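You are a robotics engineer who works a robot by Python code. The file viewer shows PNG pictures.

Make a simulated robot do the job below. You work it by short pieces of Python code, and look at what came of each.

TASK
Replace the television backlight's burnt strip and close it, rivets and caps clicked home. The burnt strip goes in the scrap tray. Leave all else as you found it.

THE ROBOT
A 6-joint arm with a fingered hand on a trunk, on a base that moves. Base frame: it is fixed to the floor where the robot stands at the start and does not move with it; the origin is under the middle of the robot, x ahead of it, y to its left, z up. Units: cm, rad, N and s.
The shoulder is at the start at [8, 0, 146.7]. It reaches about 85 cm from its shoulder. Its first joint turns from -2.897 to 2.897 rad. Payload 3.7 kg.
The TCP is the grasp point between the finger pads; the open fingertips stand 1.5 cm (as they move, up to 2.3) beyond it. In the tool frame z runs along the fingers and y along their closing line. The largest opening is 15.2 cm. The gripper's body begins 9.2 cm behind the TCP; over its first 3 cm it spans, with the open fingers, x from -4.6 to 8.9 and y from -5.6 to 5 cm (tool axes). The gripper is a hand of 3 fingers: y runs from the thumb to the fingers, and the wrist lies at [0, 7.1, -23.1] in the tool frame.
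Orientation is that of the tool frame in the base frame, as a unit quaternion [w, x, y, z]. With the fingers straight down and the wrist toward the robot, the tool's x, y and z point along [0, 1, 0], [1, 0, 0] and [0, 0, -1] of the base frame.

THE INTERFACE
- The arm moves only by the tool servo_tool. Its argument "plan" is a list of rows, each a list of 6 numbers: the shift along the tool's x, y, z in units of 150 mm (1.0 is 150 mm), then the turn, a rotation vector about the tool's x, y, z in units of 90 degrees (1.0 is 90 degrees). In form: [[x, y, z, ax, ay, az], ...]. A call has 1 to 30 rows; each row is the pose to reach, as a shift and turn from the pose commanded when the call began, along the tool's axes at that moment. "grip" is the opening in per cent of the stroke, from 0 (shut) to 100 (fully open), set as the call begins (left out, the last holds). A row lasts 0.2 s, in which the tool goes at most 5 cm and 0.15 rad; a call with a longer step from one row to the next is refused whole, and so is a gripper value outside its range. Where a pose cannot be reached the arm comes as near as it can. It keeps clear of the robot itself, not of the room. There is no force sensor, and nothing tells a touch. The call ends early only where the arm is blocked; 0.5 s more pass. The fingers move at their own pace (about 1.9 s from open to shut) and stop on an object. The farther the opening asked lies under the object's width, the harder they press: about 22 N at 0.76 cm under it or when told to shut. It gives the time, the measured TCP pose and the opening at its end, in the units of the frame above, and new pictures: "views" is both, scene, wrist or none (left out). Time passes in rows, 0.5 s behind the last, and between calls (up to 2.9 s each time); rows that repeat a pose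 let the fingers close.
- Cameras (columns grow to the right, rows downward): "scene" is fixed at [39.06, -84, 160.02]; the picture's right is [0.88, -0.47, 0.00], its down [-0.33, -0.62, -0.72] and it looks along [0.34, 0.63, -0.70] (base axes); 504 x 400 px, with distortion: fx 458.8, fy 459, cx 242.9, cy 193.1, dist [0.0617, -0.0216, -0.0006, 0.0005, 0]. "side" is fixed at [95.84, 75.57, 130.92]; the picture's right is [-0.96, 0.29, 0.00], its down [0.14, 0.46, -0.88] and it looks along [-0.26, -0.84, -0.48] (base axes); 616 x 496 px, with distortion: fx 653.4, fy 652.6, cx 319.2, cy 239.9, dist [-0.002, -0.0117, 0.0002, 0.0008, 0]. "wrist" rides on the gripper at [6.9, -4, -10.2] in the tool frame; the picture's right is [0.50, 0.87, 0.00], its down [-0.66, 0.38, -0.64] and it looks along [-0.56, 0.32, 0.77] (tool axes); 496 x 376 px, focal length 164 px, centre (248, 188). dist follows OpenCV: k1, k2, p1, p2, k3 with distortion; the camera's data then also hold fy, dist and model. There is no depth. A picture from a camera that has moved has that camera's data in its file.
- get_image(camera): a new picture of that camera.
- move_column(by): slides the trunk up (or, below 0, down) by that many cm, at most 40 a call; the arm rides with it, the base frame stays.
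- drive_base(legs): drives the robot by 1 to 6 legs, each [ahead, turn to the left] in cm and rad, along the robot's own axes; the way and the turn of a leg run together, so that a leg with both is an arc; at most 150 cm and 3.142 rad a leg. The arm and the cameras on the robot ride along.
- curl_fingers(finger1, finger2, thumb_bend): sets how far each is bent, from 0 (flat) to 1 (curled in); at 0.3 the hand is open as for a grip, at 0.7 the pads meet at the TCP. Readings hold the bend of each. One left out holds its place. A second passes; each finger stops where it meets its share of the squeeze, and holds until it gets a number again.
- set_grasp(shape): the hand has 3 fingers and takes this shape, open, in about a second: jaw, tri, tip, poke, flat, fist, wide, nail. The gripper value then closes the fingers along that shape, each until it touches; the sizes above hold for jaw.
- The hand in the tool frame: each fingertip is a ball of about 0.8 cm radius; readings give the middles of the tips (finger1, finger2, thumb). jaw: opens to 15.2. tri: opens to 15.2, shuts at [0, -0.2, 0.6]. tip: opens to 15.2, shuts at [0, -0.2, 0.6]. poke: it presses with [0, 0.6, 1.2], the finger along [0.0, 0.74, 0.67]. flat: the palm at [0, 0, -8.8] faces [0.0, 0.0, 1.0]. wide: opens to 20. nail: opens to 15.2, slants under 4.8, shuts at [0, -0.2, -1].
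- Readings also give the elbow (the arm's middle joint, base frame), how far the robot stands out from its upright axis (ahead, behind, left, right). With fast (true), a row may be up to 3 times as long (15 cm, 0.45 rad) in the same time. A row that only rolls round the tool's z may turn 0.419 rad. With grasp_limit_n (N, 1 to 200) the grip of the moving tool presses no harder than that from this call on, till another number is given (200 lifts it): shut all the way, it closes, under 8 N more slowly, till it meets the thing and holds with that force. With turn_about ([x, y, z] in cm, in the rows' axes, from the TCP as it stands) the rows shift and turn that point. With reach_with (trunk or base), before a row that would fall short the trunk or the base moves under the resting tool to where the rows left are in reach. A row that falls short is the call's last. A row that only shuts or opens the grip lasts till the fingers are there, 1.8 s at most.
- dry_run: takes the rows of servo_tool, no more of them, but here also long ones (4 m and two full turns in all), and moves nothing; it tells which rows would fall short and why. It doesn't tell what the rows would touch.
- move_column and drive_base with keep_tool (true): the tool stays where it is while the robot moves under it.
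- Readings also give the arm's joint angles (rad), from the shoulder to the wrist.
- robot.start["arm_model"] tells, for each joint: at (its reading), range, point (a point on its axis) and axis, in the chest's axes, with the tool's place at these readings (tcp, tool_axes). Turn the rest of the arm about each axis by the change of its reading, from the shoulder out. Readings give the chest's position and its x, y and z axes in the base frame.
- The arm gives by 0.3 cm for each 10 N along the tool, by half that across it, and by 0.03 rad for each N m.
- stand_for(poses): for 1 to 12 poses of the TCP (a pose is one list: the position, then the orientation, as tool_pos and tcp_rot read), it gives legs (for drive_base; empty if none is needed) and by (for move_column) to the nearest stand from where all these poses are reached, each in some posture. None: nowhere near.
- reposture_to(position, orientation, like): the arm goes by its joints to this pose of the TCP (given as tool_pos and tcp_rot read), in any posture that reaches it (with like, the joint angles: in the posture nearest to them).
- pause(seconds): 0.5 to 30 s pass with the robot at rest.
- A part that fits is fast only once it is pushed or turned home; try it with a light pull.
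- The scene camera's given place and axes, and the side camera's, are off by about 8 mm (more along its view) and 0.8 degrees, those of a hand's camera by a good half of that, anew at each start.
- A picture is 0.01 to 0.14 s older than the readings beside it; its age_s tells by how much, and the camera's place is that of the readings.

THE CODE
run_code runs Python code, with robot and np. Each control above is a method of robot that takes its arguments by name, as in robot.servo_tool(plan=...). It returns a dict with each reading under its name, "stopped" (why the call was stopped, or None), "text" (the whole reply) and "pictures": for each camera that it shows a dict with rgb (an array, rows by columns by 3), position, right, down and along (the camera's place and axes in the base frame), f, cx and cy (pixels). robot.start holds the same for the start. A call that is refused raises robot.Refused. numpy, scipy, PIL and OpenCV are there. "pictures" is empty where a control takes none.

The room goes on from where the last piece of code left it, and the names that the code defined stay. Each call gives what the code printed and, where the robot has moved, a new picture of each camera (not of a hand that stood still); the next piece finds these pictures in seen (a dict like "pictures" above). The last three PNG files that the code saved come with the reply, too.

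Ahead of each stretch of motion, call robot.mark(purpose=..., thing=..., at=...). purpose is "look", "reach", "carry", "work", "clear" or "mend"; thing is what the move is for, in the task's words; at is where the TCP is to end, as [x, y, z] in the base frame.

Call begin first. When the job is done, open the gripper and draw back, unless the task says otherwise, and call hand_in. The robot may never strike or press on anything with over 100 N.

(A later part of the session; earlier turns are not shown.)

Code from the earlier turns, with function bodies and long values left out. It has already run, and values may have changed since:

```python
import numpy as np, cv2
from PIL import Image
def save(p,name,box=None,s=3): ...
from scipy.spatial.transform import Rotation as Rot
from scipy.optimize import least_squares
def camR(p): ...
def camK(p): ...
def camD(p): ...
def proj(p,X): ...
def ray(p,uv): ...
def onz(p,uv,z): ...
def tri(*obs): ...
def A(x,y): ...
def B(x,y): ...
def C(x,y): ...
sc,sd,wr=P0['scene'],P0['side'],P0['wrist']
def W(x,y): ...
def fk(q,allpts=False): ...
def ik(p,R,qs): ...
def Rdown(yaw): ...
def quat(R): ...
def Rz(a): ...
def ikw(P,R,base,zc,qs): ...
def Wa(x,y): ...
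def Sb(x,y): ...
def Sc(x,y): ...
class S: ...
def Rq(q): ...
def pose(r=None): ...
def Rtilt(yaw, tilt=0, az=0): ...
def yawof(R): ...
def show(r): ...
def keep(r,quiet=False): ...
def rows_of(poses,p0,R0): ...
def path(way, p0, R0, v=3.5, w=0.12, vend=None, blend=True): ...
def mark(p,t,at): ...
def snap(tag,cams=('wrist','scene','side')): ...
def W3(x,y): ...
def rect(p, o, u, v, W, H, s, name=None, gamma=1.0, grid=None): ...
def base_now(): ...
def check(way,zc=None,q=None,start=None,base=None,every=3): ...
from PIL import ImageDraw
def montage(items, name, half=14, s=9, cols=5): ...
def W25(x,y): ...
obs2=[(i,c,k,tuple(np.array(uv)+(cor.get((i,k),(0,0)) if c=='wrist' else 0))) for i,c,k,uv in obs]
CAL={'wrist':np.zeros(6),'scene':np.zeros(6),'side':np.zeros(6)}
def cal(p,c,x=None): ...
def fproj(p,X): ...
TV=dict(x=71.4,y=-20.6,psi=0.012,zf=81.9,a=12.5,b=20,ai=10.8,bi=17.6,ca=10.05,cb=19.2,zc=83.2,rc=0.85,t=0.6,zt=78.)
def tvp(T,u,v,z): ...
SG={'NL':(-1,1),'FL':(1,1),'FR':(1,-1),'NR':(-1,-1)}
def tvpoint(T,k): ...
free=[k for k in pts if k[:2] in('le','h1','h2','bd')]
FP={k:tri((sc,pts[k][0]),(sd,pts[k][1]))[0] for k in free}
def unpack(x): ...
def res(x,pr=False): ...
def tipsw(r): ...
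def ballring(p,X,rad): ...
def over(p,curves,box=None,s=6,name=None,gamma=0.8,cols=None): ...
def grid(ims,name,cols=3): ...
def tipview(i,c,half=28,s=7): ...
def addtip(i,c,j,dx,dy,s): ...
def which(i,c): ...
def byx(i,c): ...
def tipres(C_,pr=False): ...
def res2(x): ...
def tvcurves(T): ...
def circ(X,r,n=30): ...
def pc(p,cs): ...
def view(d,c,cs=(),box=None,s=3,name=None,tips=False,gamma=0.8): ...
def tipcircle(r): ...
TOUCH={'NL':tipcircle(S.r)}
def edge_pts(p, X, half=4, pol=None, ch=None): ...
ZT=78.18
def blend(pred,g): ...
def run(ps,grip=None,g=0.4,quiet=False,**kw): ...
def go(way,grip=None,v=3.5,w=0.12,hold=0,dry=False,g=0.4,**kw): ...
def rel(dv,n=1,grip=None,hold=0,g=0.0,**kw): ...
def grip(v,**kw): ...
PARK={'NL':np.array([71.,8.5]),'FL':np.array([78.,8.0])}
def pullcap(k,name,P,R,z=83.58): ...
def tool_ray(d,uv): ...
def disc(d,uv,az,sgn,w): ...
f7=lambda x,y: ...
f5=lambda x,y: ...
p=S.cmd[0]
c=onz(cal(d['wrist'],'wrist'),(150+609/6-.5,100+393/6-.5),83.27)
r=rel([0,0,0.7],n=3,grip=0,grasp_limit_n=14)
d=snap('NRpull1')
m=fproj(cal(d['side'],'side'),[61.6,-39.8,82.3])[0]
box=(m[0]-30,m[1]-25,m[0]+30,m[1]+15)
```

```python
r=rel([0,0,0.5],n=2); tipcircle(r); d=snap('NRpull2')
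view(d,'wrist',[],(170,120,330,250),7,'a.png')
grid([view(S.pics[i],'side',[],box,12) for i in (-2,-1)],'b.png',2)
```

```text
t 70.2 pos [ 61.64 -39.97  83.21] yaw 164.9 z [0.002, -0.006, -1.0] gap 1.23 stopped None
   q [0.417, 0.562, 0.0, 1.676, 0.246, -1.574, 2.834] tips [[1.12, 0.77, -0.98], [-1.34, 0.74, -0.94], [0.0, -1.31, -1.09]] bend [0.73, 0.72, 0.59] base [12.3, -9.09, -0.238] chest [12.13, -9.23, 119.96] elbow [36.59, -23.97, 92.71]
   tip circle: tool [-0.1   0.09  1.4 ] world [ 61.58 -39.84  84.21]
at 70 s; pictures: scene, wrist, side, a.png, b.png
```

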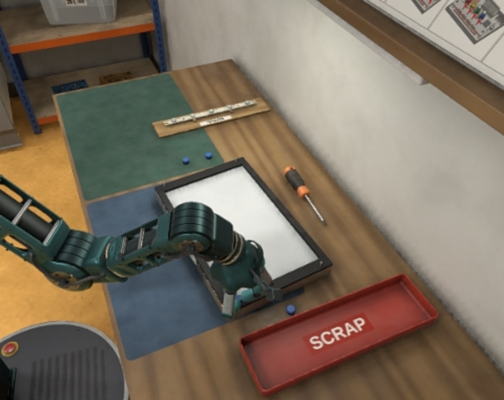

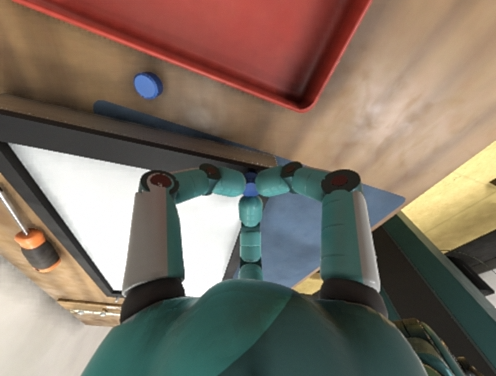

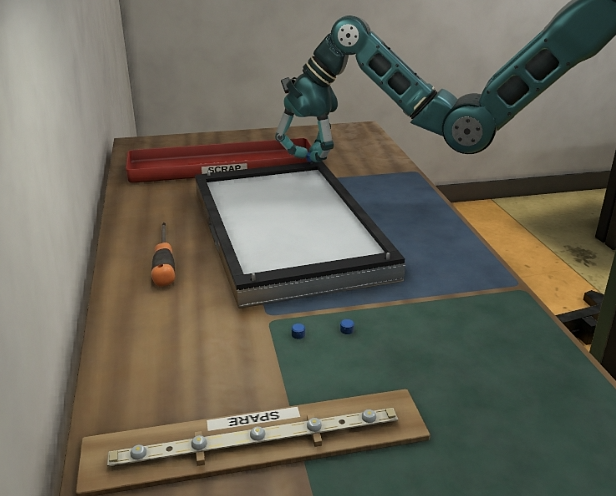

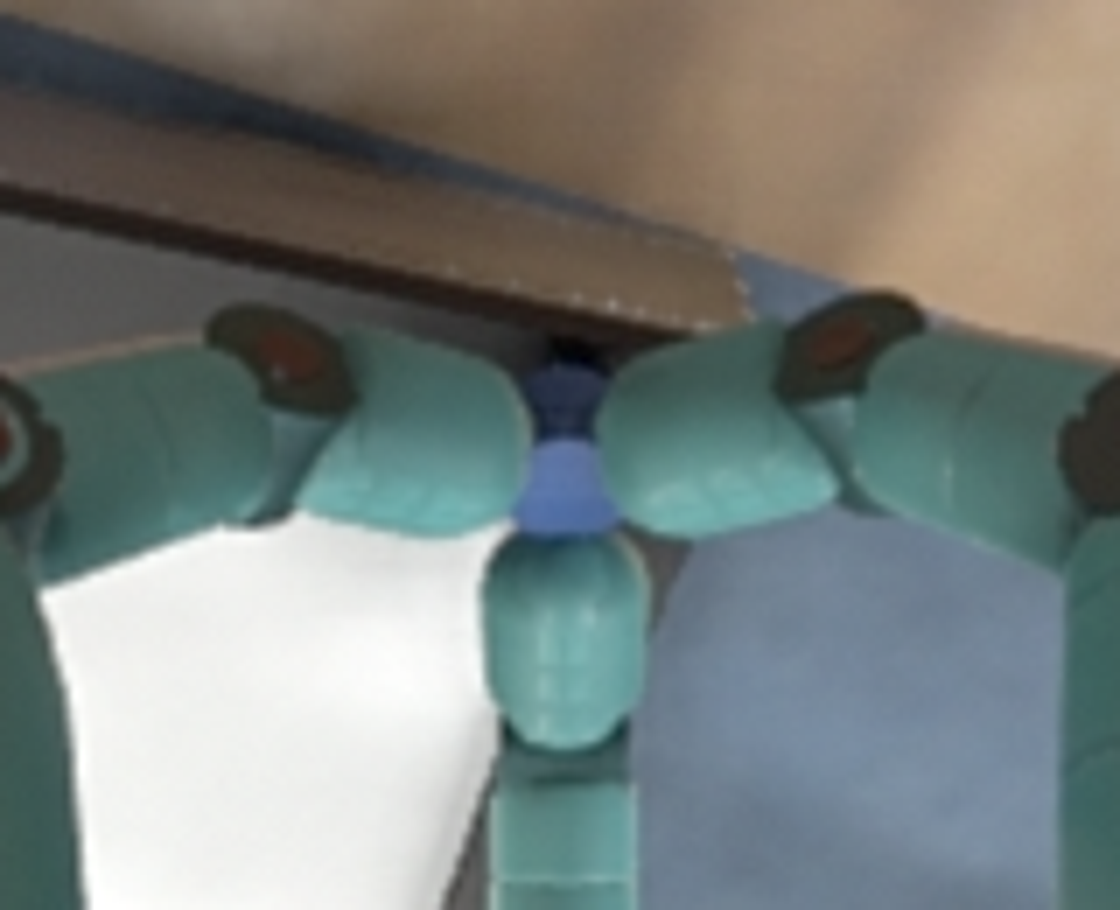

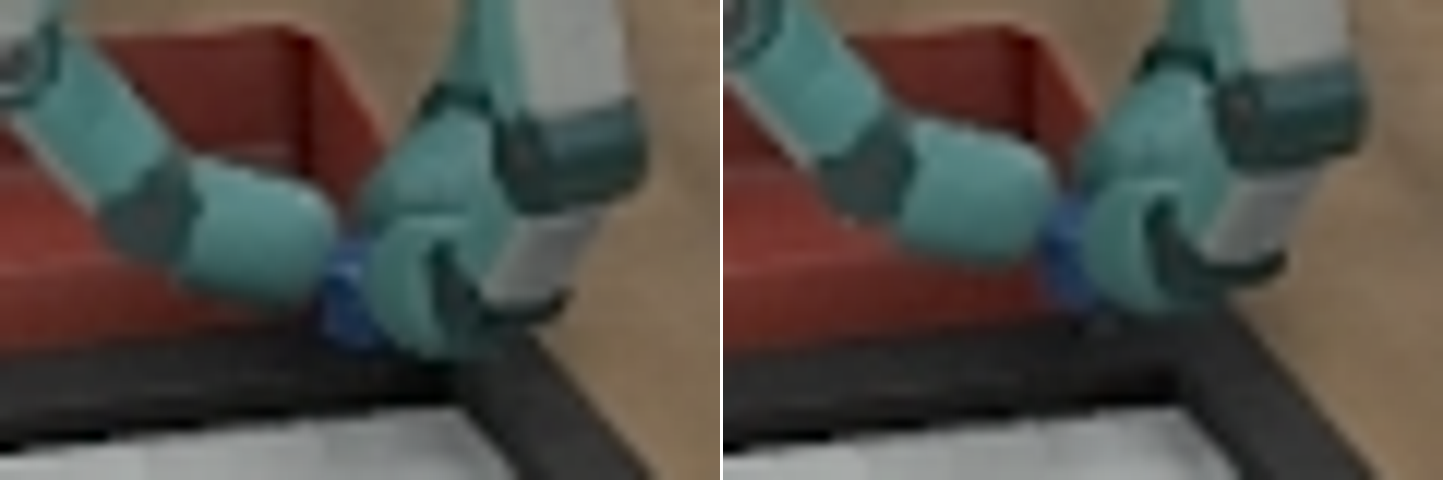

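```python
TOUCH['NR']=np.array([61.56,-39.82,83.3])
zz=ZT+0.52; Rn=S.cmd[1]; p=S.cmd[0]
mark('carry','near right cap',[50.5,-39,zz])
r=go([([p[0],p[1],85],Rn,1.2),([53,-39.3,85],Rn),([50.5,-39,83],Rn),([50.5,-39,80],Rn,2.),([50.5,-39,zz],Rn,0.8)],v=3.2)
d0=snap('parkNR'); view(d0,'wrist',[],(170,110,330,250),5,'a.png')
if r['finger_gap']>1.0:
    mark('clear','near right cap',[50.5,-39,84])
    grip(22); PARK['NR']=pose()[0][:2].copy(); d=snap('relNR'); view(d,'wrist',[],(170,110,330,250),5,'b.png')
```

```text
t 72.7 pos [ 50.39 -38.88  78.67] yaw 164.8 z [0.001, -0.004, -1.0] gap 1.24 stopped None
   q [0.593, 0.274, 0.0, 1.981, 0.353, -1.635, 2.709] tips [[1.12, 0.77, -0.98], [-1.34, 0.74, -0.94], [0.0, -1.31, -1.09]] bend [0.73, 0.72, 0.59] base [12.3, -9.09, -0.238] chest [12.12, -9.22, 119.96] elbow [28.18, -20.17, 88.25]
t 74.0 pos [ 50.4  -38.89  78.69] yaw 164.8 z [0.001, -0.004, -1.0] gap 3.26 stopped None
   q [0.593, 0.274, 0.0, 1.981, 0.353, -1.635, 2.709] tips [[2.24, 1.23, -1.03], [-2.15, 1.15, -1.01], [-0.03, -2.5, -1.05]] bend [0.67, 0.67, 0.52] base [12.3, -9.09, -0.238] chest [12.13, -9.22, 119.96] elbow [28.18, -20.17, 88.25]
at 74 s; pictures: scene, wrist, side, a.png, b.png
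```

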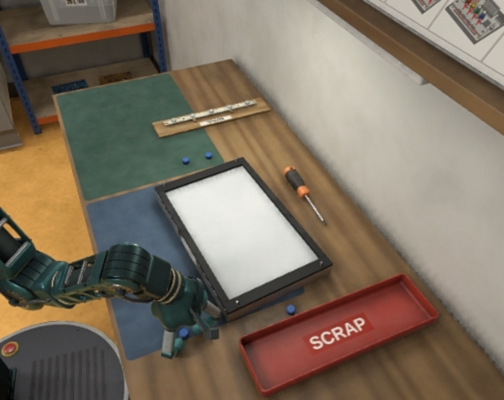

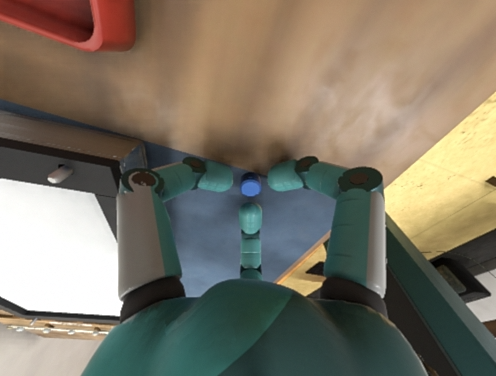

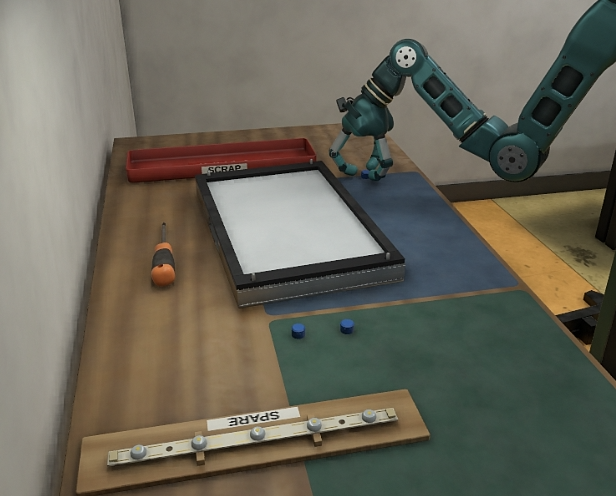

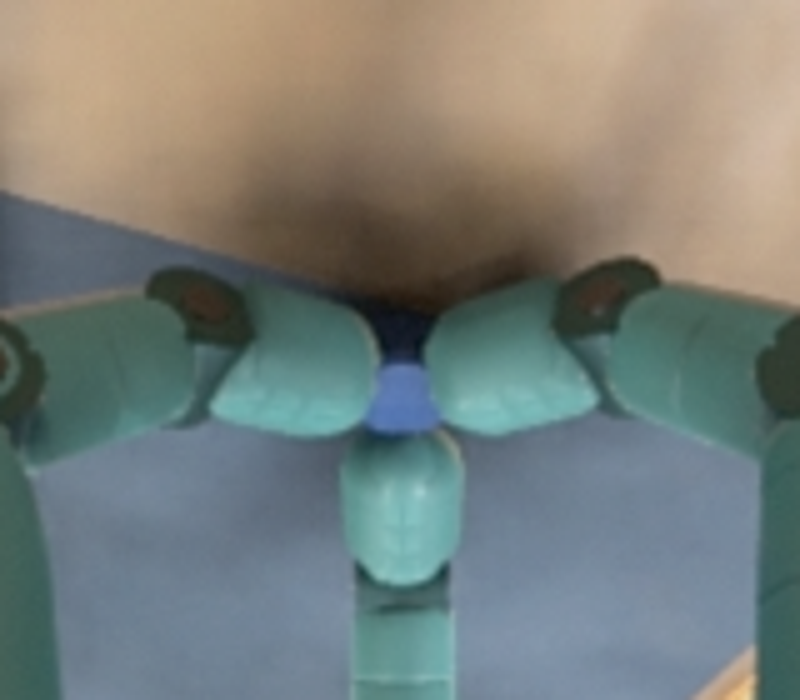

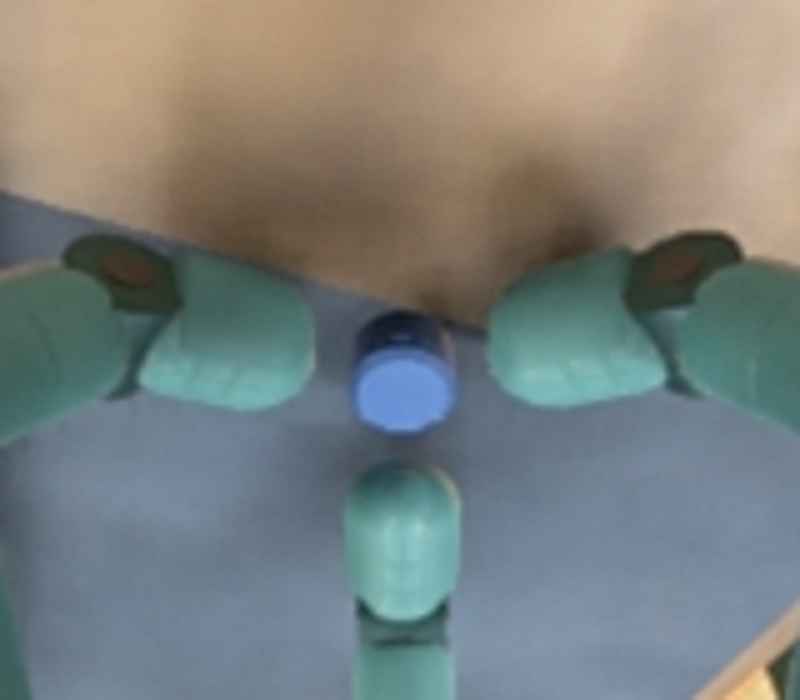

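```python
tags={d['tag']:i for i,d in enumerate(S.pics)}; print(tags)
TV.update(t=0.62,zd=81.25,zt=ZT,m1=0,m2=0)
SIDES={'L':(0,1),'R':(0,-1),'N':(-1,0),'F':(1,0)}
def fedge(T,kind,sd_,s):
    nx,ny=SIDES[sd_]; a,b=(T['a'],T['b']) if kind[0]=='o' else (T['ai'],T['bi'])
    z={'ot':T['zf'],'it':T['zf'],'ob':T['zf']-T['t'],'ib':T['zd']}[kind]
    return tvp(T,nx*a+0*s if nx else s*a,ny*b+0*s if ny else s*b,z)
def handmask(uv): return ((uv[0]>105)&(uv[0]<395)&(uv[1]>146))|((uv[0]>55)&(uv[0]<445)&(uv[1]>270))
def collect_frame(p,c,T,half=3,mask=handmask):
    E=[]; s=np.linspace(-.93,.93,50); cs,sn=np.cos(T['psi']),np.sin(T['psi'])
    for sd_,(nx,ny) in SIDES.items():
        nw=np.array([cs*nx-sn*ny,sn*nx+cs*ny,0])
        for io in 'oi':
            out=nw if io=='o' else -nw; top=fedge(T,io+'t',sd_,s); bot=fedge(T,io+'b',sd_,s)
            if ((top-p['position'])@p['along']>3).sum()<3: continue
            vis=(p['position']-top[25])@out>0
            ut=fproj(p,top); uo=fproj(p,top+0.2*out)-ut; tt=np.gradient(ut,axis=0); tt/=np.linalg.norm(tt,axis=1)[:,None]; nn=np.c_[-tt[:,1],tt[:,0]]
            wd=np.abs(((fproj(p,bot)-ut)*nn).sum(1))
            for kind,X,sg_ in ([(io+'t',top,-1),(io+'b',bot,1)] if vis else [(io+'t',top,1)]):
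                for k,uv,n,e in edge_pts(p,X,half,lambda n,k:sg_*np.sign(n@uo[k])):
                    if c=='wrist' and mask(uv): continue
                    if vis and wd[k]<2.2 and kind!='ib': continue
                    if kind=='ob' and sd_ in'NF' and abs(s[k])<.26: continue
                    E.append((kind,sd_,s[k],uv,n*np.sign(n@uo[k]),io=='i' and sg_==1))
    return E
use=[(0,'scene'),(0,'side')]+[(i,'wrist') for i in [1,4,5,6,7,8,tags['pullNL'],tags['parkNL'],tags['aboveFL'],tags['atFL'],tags['pullFL'],tags['relFL'],tags['aboveFR'],tags['atFR'],tags['pullFR'],tags['relFR'],tags['aboveNR'],tags['atNR'],tags['relNR']]]
tk2=['x','y','psi','zf','a','b','ai','bi','t','zd','ca','cb','zc']
PERT={}
def calp(i,c,C_=None,P_=None):
    C_=C_ or CAL; P_=PERT if P_ is None else P_; p=S.pics[i][c]
    if c=='wrist' and i in P_:
        x=P_[i]; t=pose(S.pics[i]['r'])[0]; R=Rot.from_rotvec(x[3:]).as_matrix(); q=dict(p)
        q['position']=t+x[:3]+R@(p['position']-t)
        for k in('right','down','along'): q[k]=R@p[k]
        p=q
    return cal(p,c,C_[c])
wi=[i for i,c in use if c=='wrist']
def unp(x):
    C_={c:x[6*i:6*i+6] for i,c in enumerate(('wrist','scene','side'))}; n=18; T=dict(TV); T.update(zip(tk2,x[n:n+len(tk2)])); n+=len(tk2)
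    F=dict(zip(free,x[n:n+3*len(free)].reshape(-1,3))); n+=3*len(free); bias=dict(zip(('wrist','scene','side'),x[n:n+3])); n+=3
    return C_,T,F,bias,dict(zip(wi,x[n:].reshape(-1,6)))
def group(E):
    G={}
    for kind,sd_,s,uv,n,wh in E: G.setdefault((kind,sd_,wh),[]).append(np.r_[s,uv,n])
    return {k:np.array(v) for k,v in G.items() if len(v)>=4}
def eres(p,G,T,b):
    r=[]
    for (kind,sd_,wh),v in G.items():
        e=((fproj(p,fedge(T,kind,sd_,v[:,0]))-v[:,1:3])*v[:,3:5]).sum(1)-(b if wh else 0); r.append(e/(0.3*max(1,np.sqrt(len(v)/5))))
    return np.concatenate(r) if r else np.zeros(0)
def res3(x):
    C_,T,F,bias,P_=unp(x); r=[]; pp={k:calp(*k,C_,P_) for k in set(use)|{(i,c) for i,c,_,_ in obs2}}
    for k in use: r.append(eres(pp[k],EG[k],T,bias[k[1]]))
    for i,c,k,uv in obs2:
        r.append((fproj(pp[(i,c)],F[k] if k in F else tvpoint(T,k))[0]-uv)/(0.7 if c=='wrist' else 0.35))
    r.append(np.array(tipres(C_)))
    for k,v in TOUCH.items(): r.append((tvpoint(T,'cap'+k)-v)[:2]/0.08)
    r+=[C_['wrist']/np.r_[.3,.3,.7,[.006]*3],C_['scene']/np.r_[.6,.6,1.2,[.01]*3],C_['side']/np.r_[.6,.6,1.2,[.01]*3],np.array(list(bias.values()))/.5]
    for v in P_.values(): r.append(v/np.r_[[.06]*3,[.002]*3])
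    return np.concatenate(r)
x=np.r_[CAL['wrist'],CAL['scene'],CAL['side'],[TV[k] for k in tk2],np.concatenate([FP[k] for k in free]),np.zeros(3),np.zeros(6*len(wi))]
import time; t0=time.time()
for it,half in enumerate((4,2.5)):
    C_,T,F,bias,P_=unp(x); EG={k:group(collect_frame(calp(*k,C_,P_),k[1],T,half)) for k in use}
    sol=least_squares(res3,x,loss='cauchy',f_scale=1.0,x_scale='jac',max_nfev=12); x=sol.x; print(it,sol.cost,len(sol.fun),time.time()-t0)
C_,T,F,bias,P_=unp(x); sg=np.sqrt(np.diag(np.linalg.inv(sol.jac.T@sol.jac)))
for j,c in enumerate(C_): print(c,C_[c][:3],np.degrees(C_[c][3:]),sg[6*j:6*j+3])
print({k:(float(round(T[k],3)),float(round(sg[18+i],3))) for i,k in enumerate(tk2)},bias)
for i,v in P_.items(): print(i,S.pics[i]['tag'],v[:3],np.degrees(v[3:]))
for k in SG: print(k,tvpoint(T,'cap'+k),TOUCH[k])
print(F)
```

```text
{'start': 0, 'lift': 1, 'station': 4, 'mid': 5, 'aboveNL': 6, 'aboveNL2': 7, 'atNL': 8, 'gripNL': 9, 'pullNL': 10, 'parkNL': 11, 'relNL': 12, 'aboveFL': 13, 'atFL': 14, 'gripFL': 15, 'pullFL': 16, 'relFL': 17, 'aboveFR': 18, 'atFR': 19, 'gripFR': 20, 'pullFR': 21, 'parkFR': 22, 'relFR': 23, 'aboveNR': 24, 'atNR': 25, 'gripNR': 26, 'NRdown': 27, 'NRpull1': 28, 'NRpull2': 29, 'parkNR': 30, 'relNR': 31}
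0 332.76033328851213 2849 31.23906373977661
1 148.97486526568957 2898 60.064178466796875
wrist [-0.11  0.09 -1.28] [-0.32  0.35 -0.31] [0.06 0.07 0.09]
scene [-0.23 -0.4  -0.22] [ 0.07 -0.38  0.04] [0.29 0.29 0.25]
side [-0.04 -0.09  1.7 ] [ 0.06 -0.31  0.28] [0.2  0.14 0.22]
{'x': (71.426, 0.052), 'y': (-20.544, 0.046), 'psi': (0.007, 0.001), 'zf': (81.993, 0.077), 'a': (12.449, 0.024), 'b': (19.929, 0.036), 'ai': (10.887, 0.022), 'bi': (17.458, 0.034), 't': (0.74, 0.008), 'zd': (81.252, 0.077), 'ca': (9.972, 0.033), 'cb': (19.158, 0.042), 'zc': (83.229, 0.081)} {'wrist': np.float64(0.32880650579963966), 'scene': np.float64(0.3376917839110298), 'side': np.float64(0.06384207978819495)}
1 lift [-0.    0.01  0.  ] [ 0.   -0.    0.01]
4 station [ 0.14 -0.01  0.01] [-0.07  0.07  0.  ]
5 mid [-0.02  0.09 -0.03] [-0.09  0.05 -0.09]
6 aboveNL [-0.   -0.05 -0.02] [0.01 0.01 0.04]
7 aboveNL2 [ 0.05 -0.07 -0.04] [0.05 0.01 0.  ]
8 atNL [-0.02 -0.04  0.  ] [-0.01  0.03 -0.03]
10 pullNL [-0.01 -0.02 -0.06] [0.03 0.03 0.01]
11 parkNL [ 0.01 -0.11  0.01] [ 0.01 -0.02  0.04]
13 aboveFL [-0.01  0.   -0.01] [ 0.03 -0.1  -0.  ]
14 atFL [ 0.01  0.   -0.04] [ 0.04 -0.07  0.01]
16 pullFL [-0.01  0.    0.  ] [ 0.   -0.43 -0.08]
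17 relFL [ 0.02 -0.21 -0.2 ] [-0.09 -0.02 -0.02]
18 aboveFR [-0.02 -0.01  0.05] [-0.    0.03  0.09]
19 atFR [-0.02 -0.03  0.04] [0.   0.03 0.06]
21 pullFR [-0.01 -0.    0.01] [0.01 0.02 0.01]
23 relFR [ 0.02 -0.01 -0.03] [-0.07  0.01 -0.06]
24 aboveNR [-0.05  0.19  0.02] [-0.01 -0.02 -0.  ]
25 atNR [-0.07  0.13  0.01] [ 0.06 -0.03 -0.  ]
31 relNR [-0.    0.12 -0.  ] [-0.   -0.01  0.07]
NL [61.32 -1.45 83.23] [61.38 -1.4  83.03]
FL [81.27 -1.32 83.23] [81.4  -1.34 83.  ]
FR [ 81.53 -39.63  83.23] [ 81.6  -39.78  83.17]
NR [ 61.59 -39.77  83.23] [ 61.56 -39.82  83.3 ]
{'led1': array([74.62, 25.84, 80.46]), 'led2': array([80.59, 25.32, 80.43]), 'led3': array([86.57, 24.85, 80.45]), 'led4': array([92.55, 24.34, 80.44]), 'led5': array([98.53, 23.91, 80.48]), 'h1': array([77.62, 25.69, 79.9 ]), 'h2': array([95.54, 24.19, 79.89]), 'bd1': array([68.95, 29.14, 78.79]), 'bd2': array([68.34, 21.85, 78.81]), 'bd3': array([104.08,  19.1 ,  78.9 ]), 'bd4': array([104.58,  26.34,  78.97])}
at 74 s; pictures: none, as the robot has not moved
```

```python
CAL.update(C_);TV.update(T);FP.update(F);PERT.update(P_);BIAS=bias; TV0=dict(TV)
scc=cal(sc,'scene')
print([onz(scc,uv,ZT)[:2] for uv in [(54,96),(140,78.5),(232,60)]])
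im=Image.fromarray(rect(cal(S.pics[-1]['scene'],'scene'),[110,65,ZT],[0,-1,0],[-1,0,0],70,75,12));D=ImageDraw.Draw(im)
for a in range(0,70,10): D.line([(a+5)*12,0,(a+5)*12,900],fill=(255,255,0)); D.text(((a+5)*12+2,2),str(60-a))
for a in range(0,75,10): D.line([0,a*12,840,a*12],fill=(255,255,0)); D.text((2,a*12+2),str(110-a))
im.save('a.png')
bx,zc=base_now()
gp=np.array([59.16,-20.63,81.6])
wayF=[(gp+[0,0,5],Rdown(180.4)),([61,-5,87],Rdown(212)),([62,15,87],Rdown(244)),([63,32.3,85],Rdown(265.5)),([63,32.3,78.55],Rdown(265.5))]
for h in (-0.238,0.05):
    print('heading',h); q,e=ikw(gp,Rdown(180.4),(bx[0],bx[1],h),zc,S.r['joint angles']); print(q,e)
    check(wayF,start=(gp,Rdown(180.4)),q=q,base=(bx[0],bx[1],h),every=3)
```

```text
[array([46.5, 58.3]), array([74.54, 56.24]), array([108.3,  53.2])]
heading -0.238
[ 0.05  0.28  0.    2.09  0.19 -1.7   2.94] 1.5623332076947563e-14
0 [ 59.16 -20.63  82.71] 180 [ 0.05  0.31  2.11  0.19 -1.74  2.94] err 0.00 elbow [ 32.95 -14.99  88.48]
3 [ 59.83 -14.96  86.75] 192 [-0.08  0.39  2.18  0.25 -1.89  2.93] err 0.00 elbow [ 35.94 -13.69  89.75]
6 [60.97 -5.24 86.99] 212 [-0.3   0.43  2.11  0.32 -1.89  2.86] err 0.00 elbow [ 37.31 -10.03  90.42]
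9 [61.49  4.74 87.  ] 228 [-0.52  0.5   1.98  0.36 -1.84  2.8 ] err 0.00 elbow [38.52 -5.74 91.65]
12 [61.99 14.73 87.  ] 244 [-0.7   0.61  1.74  0.4  -1.75  2.69] err 0.00 elbow [40.04 -1.03 94.08]
15 [62.56 24.65 85.88] 256 [-0.85  0.77  1.37  0.43 -1.57  2.56] err 0.00 elbow [41.29  3.98 97.78]
18 [63.   32.3  82.72] 266 [-0.94  0.95  0.87  0.49 -1.31  2.35] err 0.00 elbow [ 42.5    8.2  102.82]
20 [63.   32.3  78.55] 266 [-0.94  0.94  0.73  0.51 -1.18  2.28] err 0.00 elbow [ 42.38   8.1  102.57]
heading 0.05
[ 0.41  0.3   0.    2.07  0.23 -1.7   2.89] 1.3117370141972135e-09
0 [ 59.16 -20.63  82.71] 180 [ 0.41  0.32  2.09  0.23 -1.74  2.9 ] err 0.00 elbow [ 33.24 -13.69  88.64]
3 [ 59.83 -14.96  86.75] 192 [ 0.28  0.4   2.17  0.29 -1.9   2.9 ] err 0.00 elbow [ 36.08 -12.52  89.82]
6 [60.97 -5.24 86.99] 212 [ 0.05  0.42  2.12  0.37 -1.91  2.82] err 0.00 elbow [37.39 -8.88 90.32]
9 [61.49  4.74 87.  ] 228 [-0.17  0.48  2.01  0.39 -1.87  2.77] err 0.00 elbow [38.55 -4.62 91.34]
12 [61.99 14.73 87.  ] 244 [-0.37  0.59  1.8   0.43 -1.79  2.68] err 0.00 elbow [40.05  0.04 93.48]
15 [62.56 24.65 85.88] 256 [-0.53  0.72  1.46  0.45 -1.63  2.55] err 0.00 elbow [41.25  4.98 96.72]
18 [63.   32.3  82.72] 266 [-0.63  0.87  1.02  0.49 -1.4   2.37] err 0.00 elbow [ 42.25   8.99 100.73]
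20 [63.   32.3  78.55] 266 [-0.63  0.85  0.91  0.51 -1.28  2.3 ] err 0.00 elbow [ 41.91   8.72 100.1 ]
at 74 s; pictures: a.png
```

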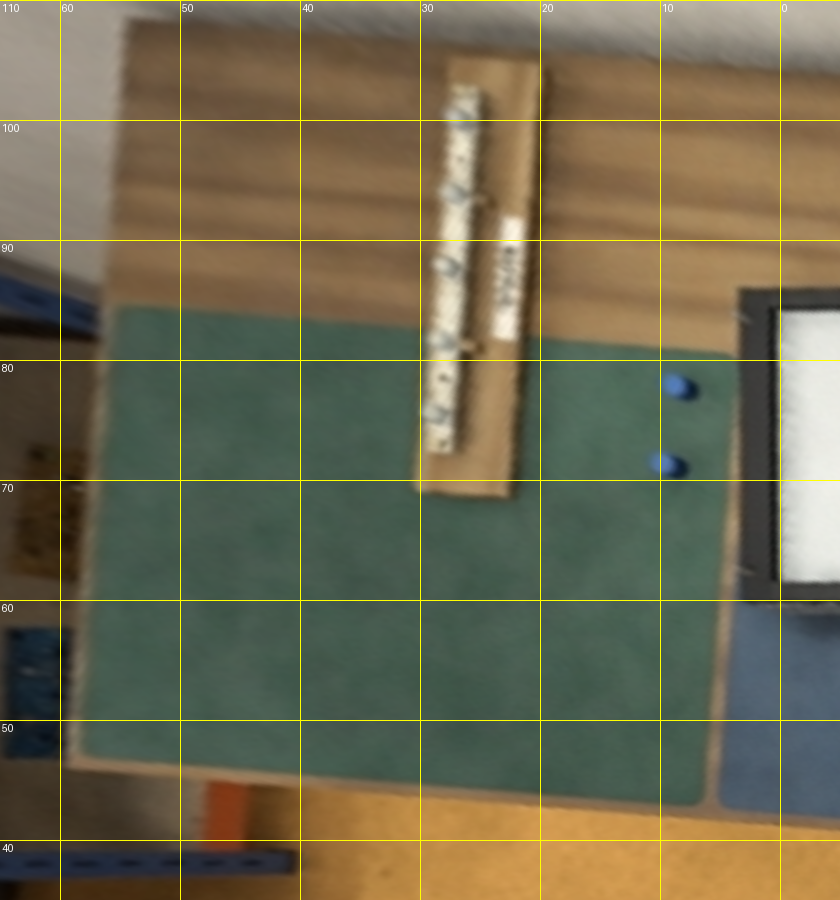

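```python
RF=Rdown(180.4)
mark('reach','frame',gp)
p=S.cmd[0]
go([([p[0],p[1],81.5],S.cmd[1],2.2),([52,-34,85.5],Rdown(171)),([gp[0],gp[1],84.0],RF)],grip=28)
d=snap('aboveBar')
view(d,'wrist',tvcurves(TV)[:8],(130,80,370,260),5,'a.png',True)
```

```text
t 76.5 pos [ 59.13 -20.72  83.98] yaw 180.5 z [-0.001, -0.001, -1.0] gap 4.2 stopped None
   q [0.049, 0.337, 0.0, 2.14, 0.19, -1.796, 2.953] tips [[2.45, 1.52, -0.94], [-2.62, 1.45, -1.04], [0.0, -2.97, -0.97]] bend [0.64, 0.63, 0.49] base [12.3, -9.09, -0.238] chest [12.14, -9.22, 119.96] elbow [33.9, -15.54, 88.87]
at 76 s; pictures: scene, wrist, side, a.png
```

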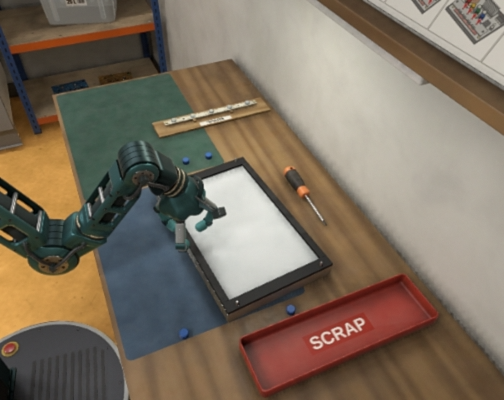

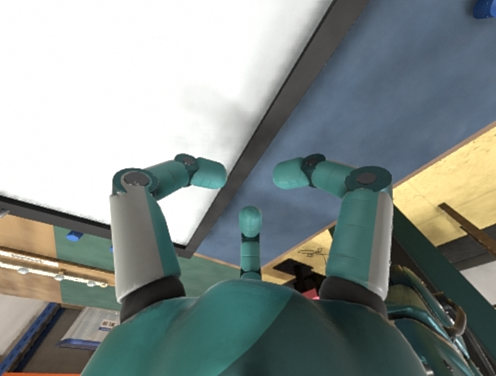

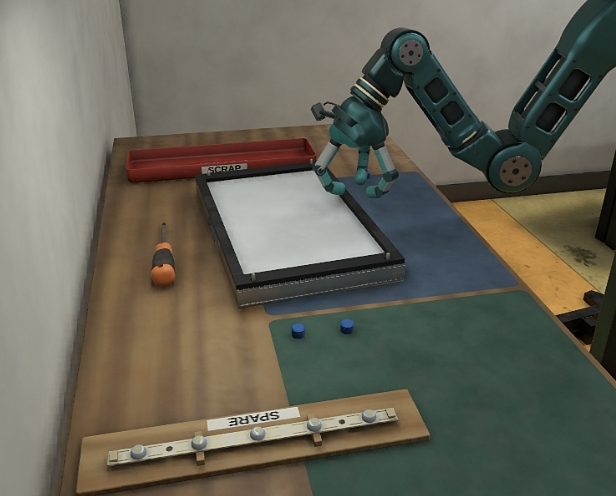

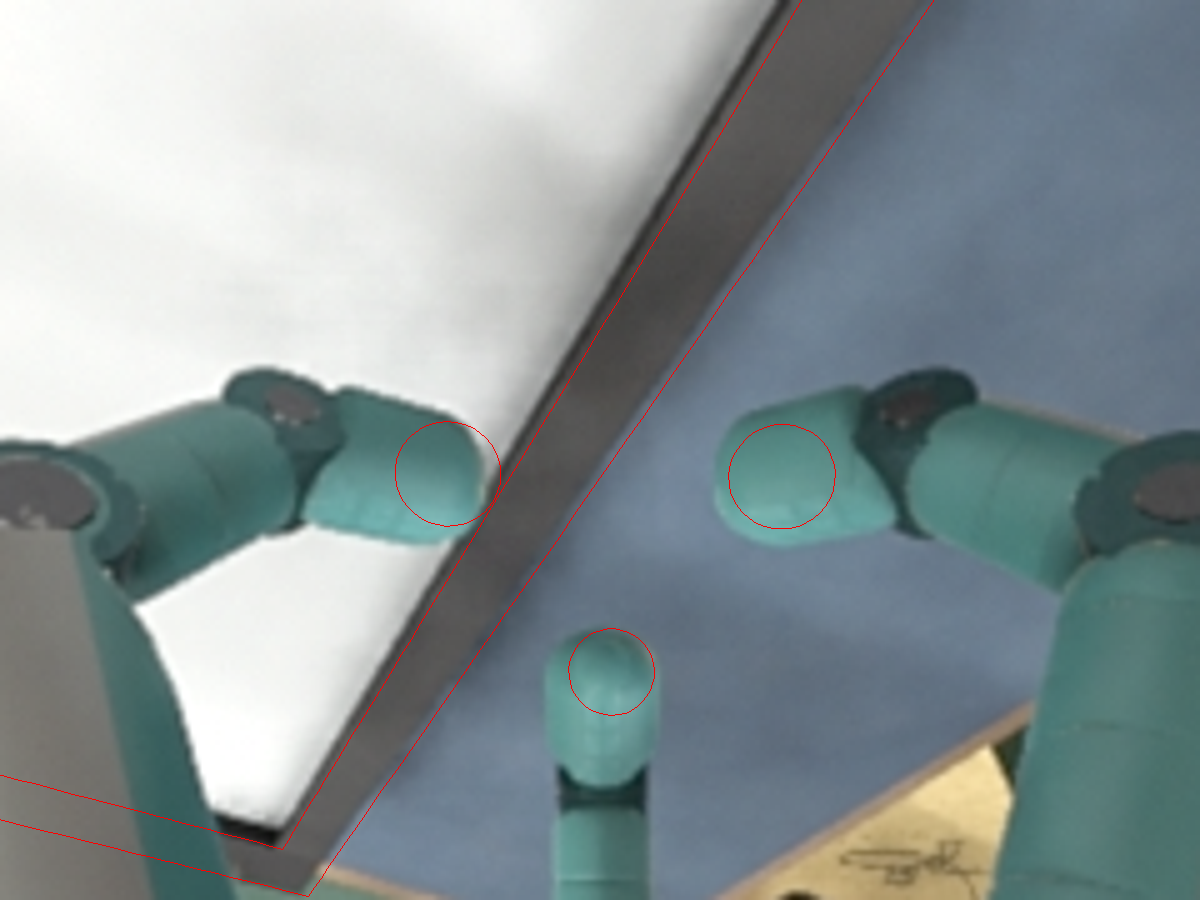

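```python
go([([59.2,-20.63,81.62],RF)],v=1.2); snap('atBar')
r=grip(0,grasp_limit_n=200); d0=snap('gripBar')
mark('carry','frame',[63,32.3,78.55])
r=rel([0,0,1.0],n=4); d=snap('liftBar1')
view(d0,'wrist',[],(130,100,370,260),4,'a.png')
view(d,'side',[],(180,130,430,320),5,'b.png')
view(d,'scene',[],(140,140,350,330),5,'c.png')
```

```text
t 77.6 pos [ 59.13 -20.71  81.61] yaw 180.5 z [-0.001, -0.001, -1.0] gap 4.2 stopped None
   q [0.051, 0.286, 0.0, 2.098, 0.188, -1.709, 2.937] tips [[2.45, 1.52, -0.94], [-2.62, 1.45, -1.04], [0.0, -2.97, -0.97]] bend [0.64, 0.63, 0.49] base [12.3, -9.09, -0.238] chest [12.21, -9.27, 119.84] elbow [32.2, -14.69, 87.94]
t 79.3 pos [ 59.12 -20.71  81.64] yaw 180.5 z [-0.001, -0.001, -1.0] gap 1.64 stopped None
   q [0.051, 0.286, 0.0, 2.1, 0.188, -1.709, 2.937] tips [[0.77, 0.56, -0.98], [-1.47, 0.81, -0.87], [-0.08, -2.1, -0.96]] bend [0.74, 0.71, 0.55] base [12.3, -9.09, -0.238] chest [12.2, -9.27, 119.84] elbow [32.2, -14.69, 87.94]
t 80.7 pos [ 59.03 -20.7   82.62] yaw 180.5 z [0.001, -0.001, -1.0] gap 0.02 stopped None
   q [0.049, 0.305, 0.0, 2.119, 0.19, -1.744, 2.944] tips [[-0.41, -0.19, -1.79], [-0.95, 0.49, -0.57], [0.03, -1.12, -0.77]] bend [0.82, 0.73, 0.62] base [12.3, -9.09, -0.238] chest [12.21, -9.28, 119.84] elbow [32.99, -14.88, 88.29]
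at 81 s; pictures: scene, wrist, side, a.png, b.png, c.png
```

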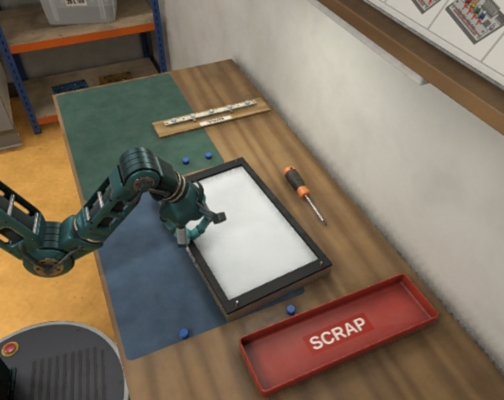

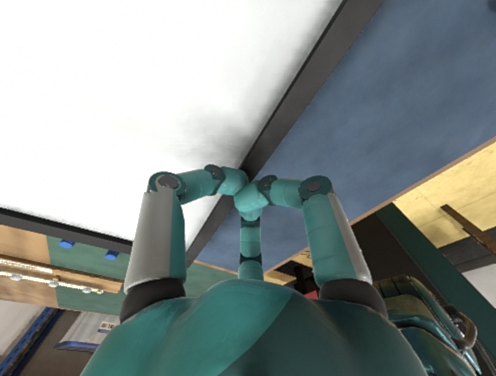

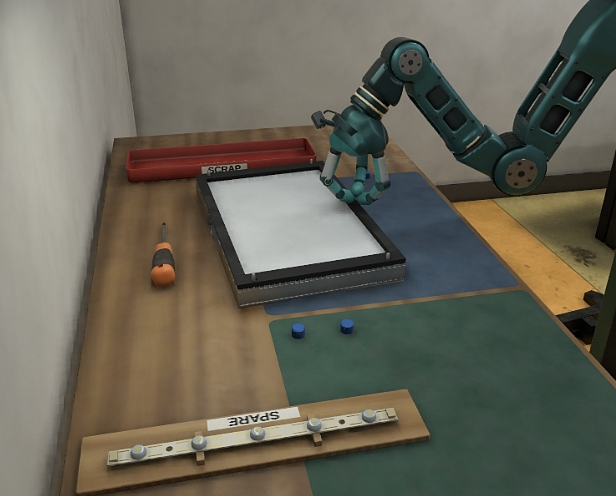

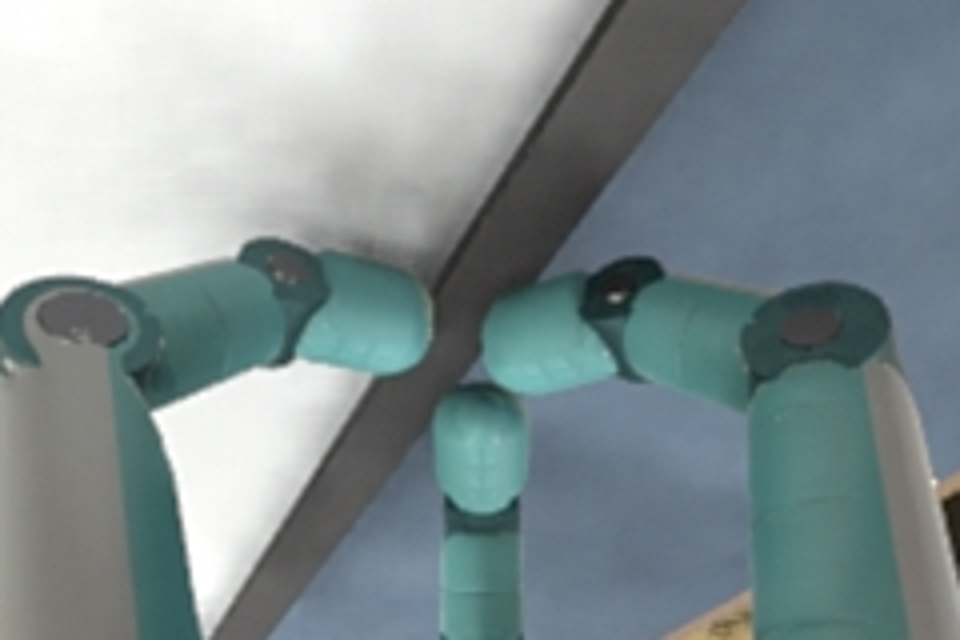

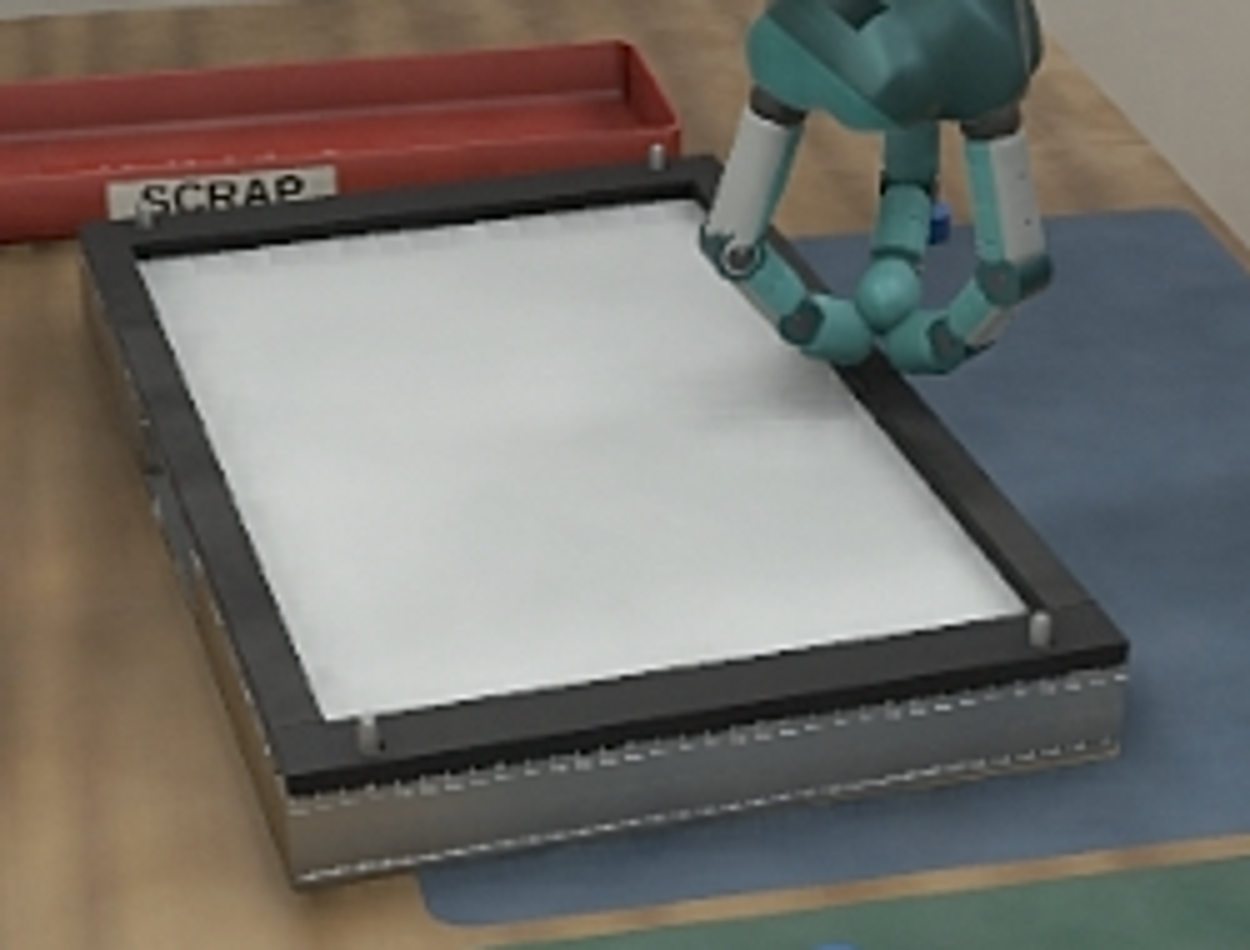

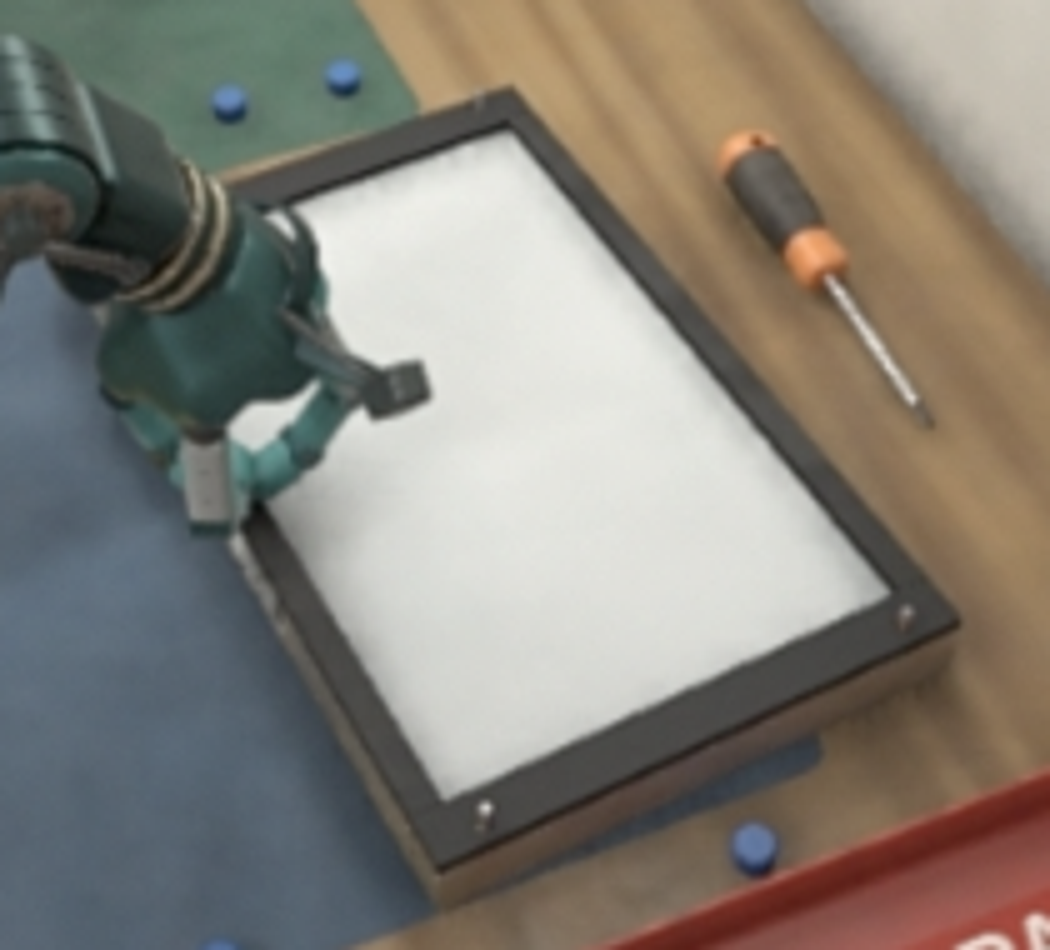

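```python
mark('mend','frame',[59.05,-20.63,82.05])
rel([0,0,2.4],n=2,g=0.4)
keep(robot.set_grasp(shape='jaw'))
RT=Rtilt(180.4,20,0.4)
go([([59.05,-20.63,84.6],RT)],grip=34,w=0.07,hold=1)
go([([59.05,-20.63,82.05],RT)],v=1.2)
d=snap('atBar2')
view(d,'wrist',[],(130,100,370,260),5,'a.png',True)
m=fproj(cal(d['side'],'side'),pose()[0])[0]; view(d,'side',[],(m[0]-45,m[1]-45,m[0]+45,m[1]+25),12,'b.png',True)
```

```text
t 81.6 pos [ 59.08 -20.73  85.13] yaw 180.5 z [0.001, -0.001, -1.0] gap 0.02 stopped None
   q [0.051, 0.356, 0.0, 2.157, 0.195, -1.833, 2.962] tips [[-1.06, -0.59, -2.26], [-0.47, 0.2, -0.88], [-0.03, -0.74, -0.97]] bend [0.86, 0.76, 0.89] base [12.3, -9.09, -0.238] chest [12.21, -9.28, 119.84] elbow [34.61, -15.32, 88.94]
t 82.6 pos [ 59.11 -20.72  85.11] yaw 180.5 z [-0.001, -0.001, -1.0] gap 14.37 stopped None
   q [0.051, 0.356, 0.0, 2.155, 0.194, -1.833, 2.962] tips [[7.05, 4.16, 0.74], [-6.83, 3.91, 0.83], [0.01, -8.08, 0.68]] bend [0.32, 0.33, 0.33] base [12.3, -9.09, -0.238] chest [12.21, -9.28, 119.84] elbow [34.61, -15.32, 88.94]
t 84.7 pos [ 59.06 -20.61  84.71] yaw 180.4 z [0.342, 0.004, -0.94] gap 5.06 stopped None
   q [0.136, 0.098, 0.0, 2.342, 0.333, -1.433, 2.897] tips [[2.82, 1.56, 0.57], [-2.72, 1.6, 0.62], [-0.03, -3.45, 0.63]] bend [0.58, 0.58, 0.56] base [12.3, -9.09, -0.238] chest [12.21, -9.28, 119.84] elbow [26.23, -13.86, 86.27]
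t 85.9 pos [ 58.97 -20.63  82.07] yaw 180.4 z [0.342, 0.004, -0.94] gap 5.11 stopped None
   q [0.136, 0.04, 0.0, 2.286, 0.34, -1.328, 2.859] tips [[2.9, 1.72, 0.63], [-2.89, 1.71, 0.61], [-0.05, -3.47, 0.59]] bend [0.57, 0.56, 0.56] base [12.3, -9.09, -0.238] chest [12.21, -9.27, 119.84] elbow [24.66, -13.26, 85.96]
at 86 s; pictures: scene, wrist, side, a.png, b.png
```

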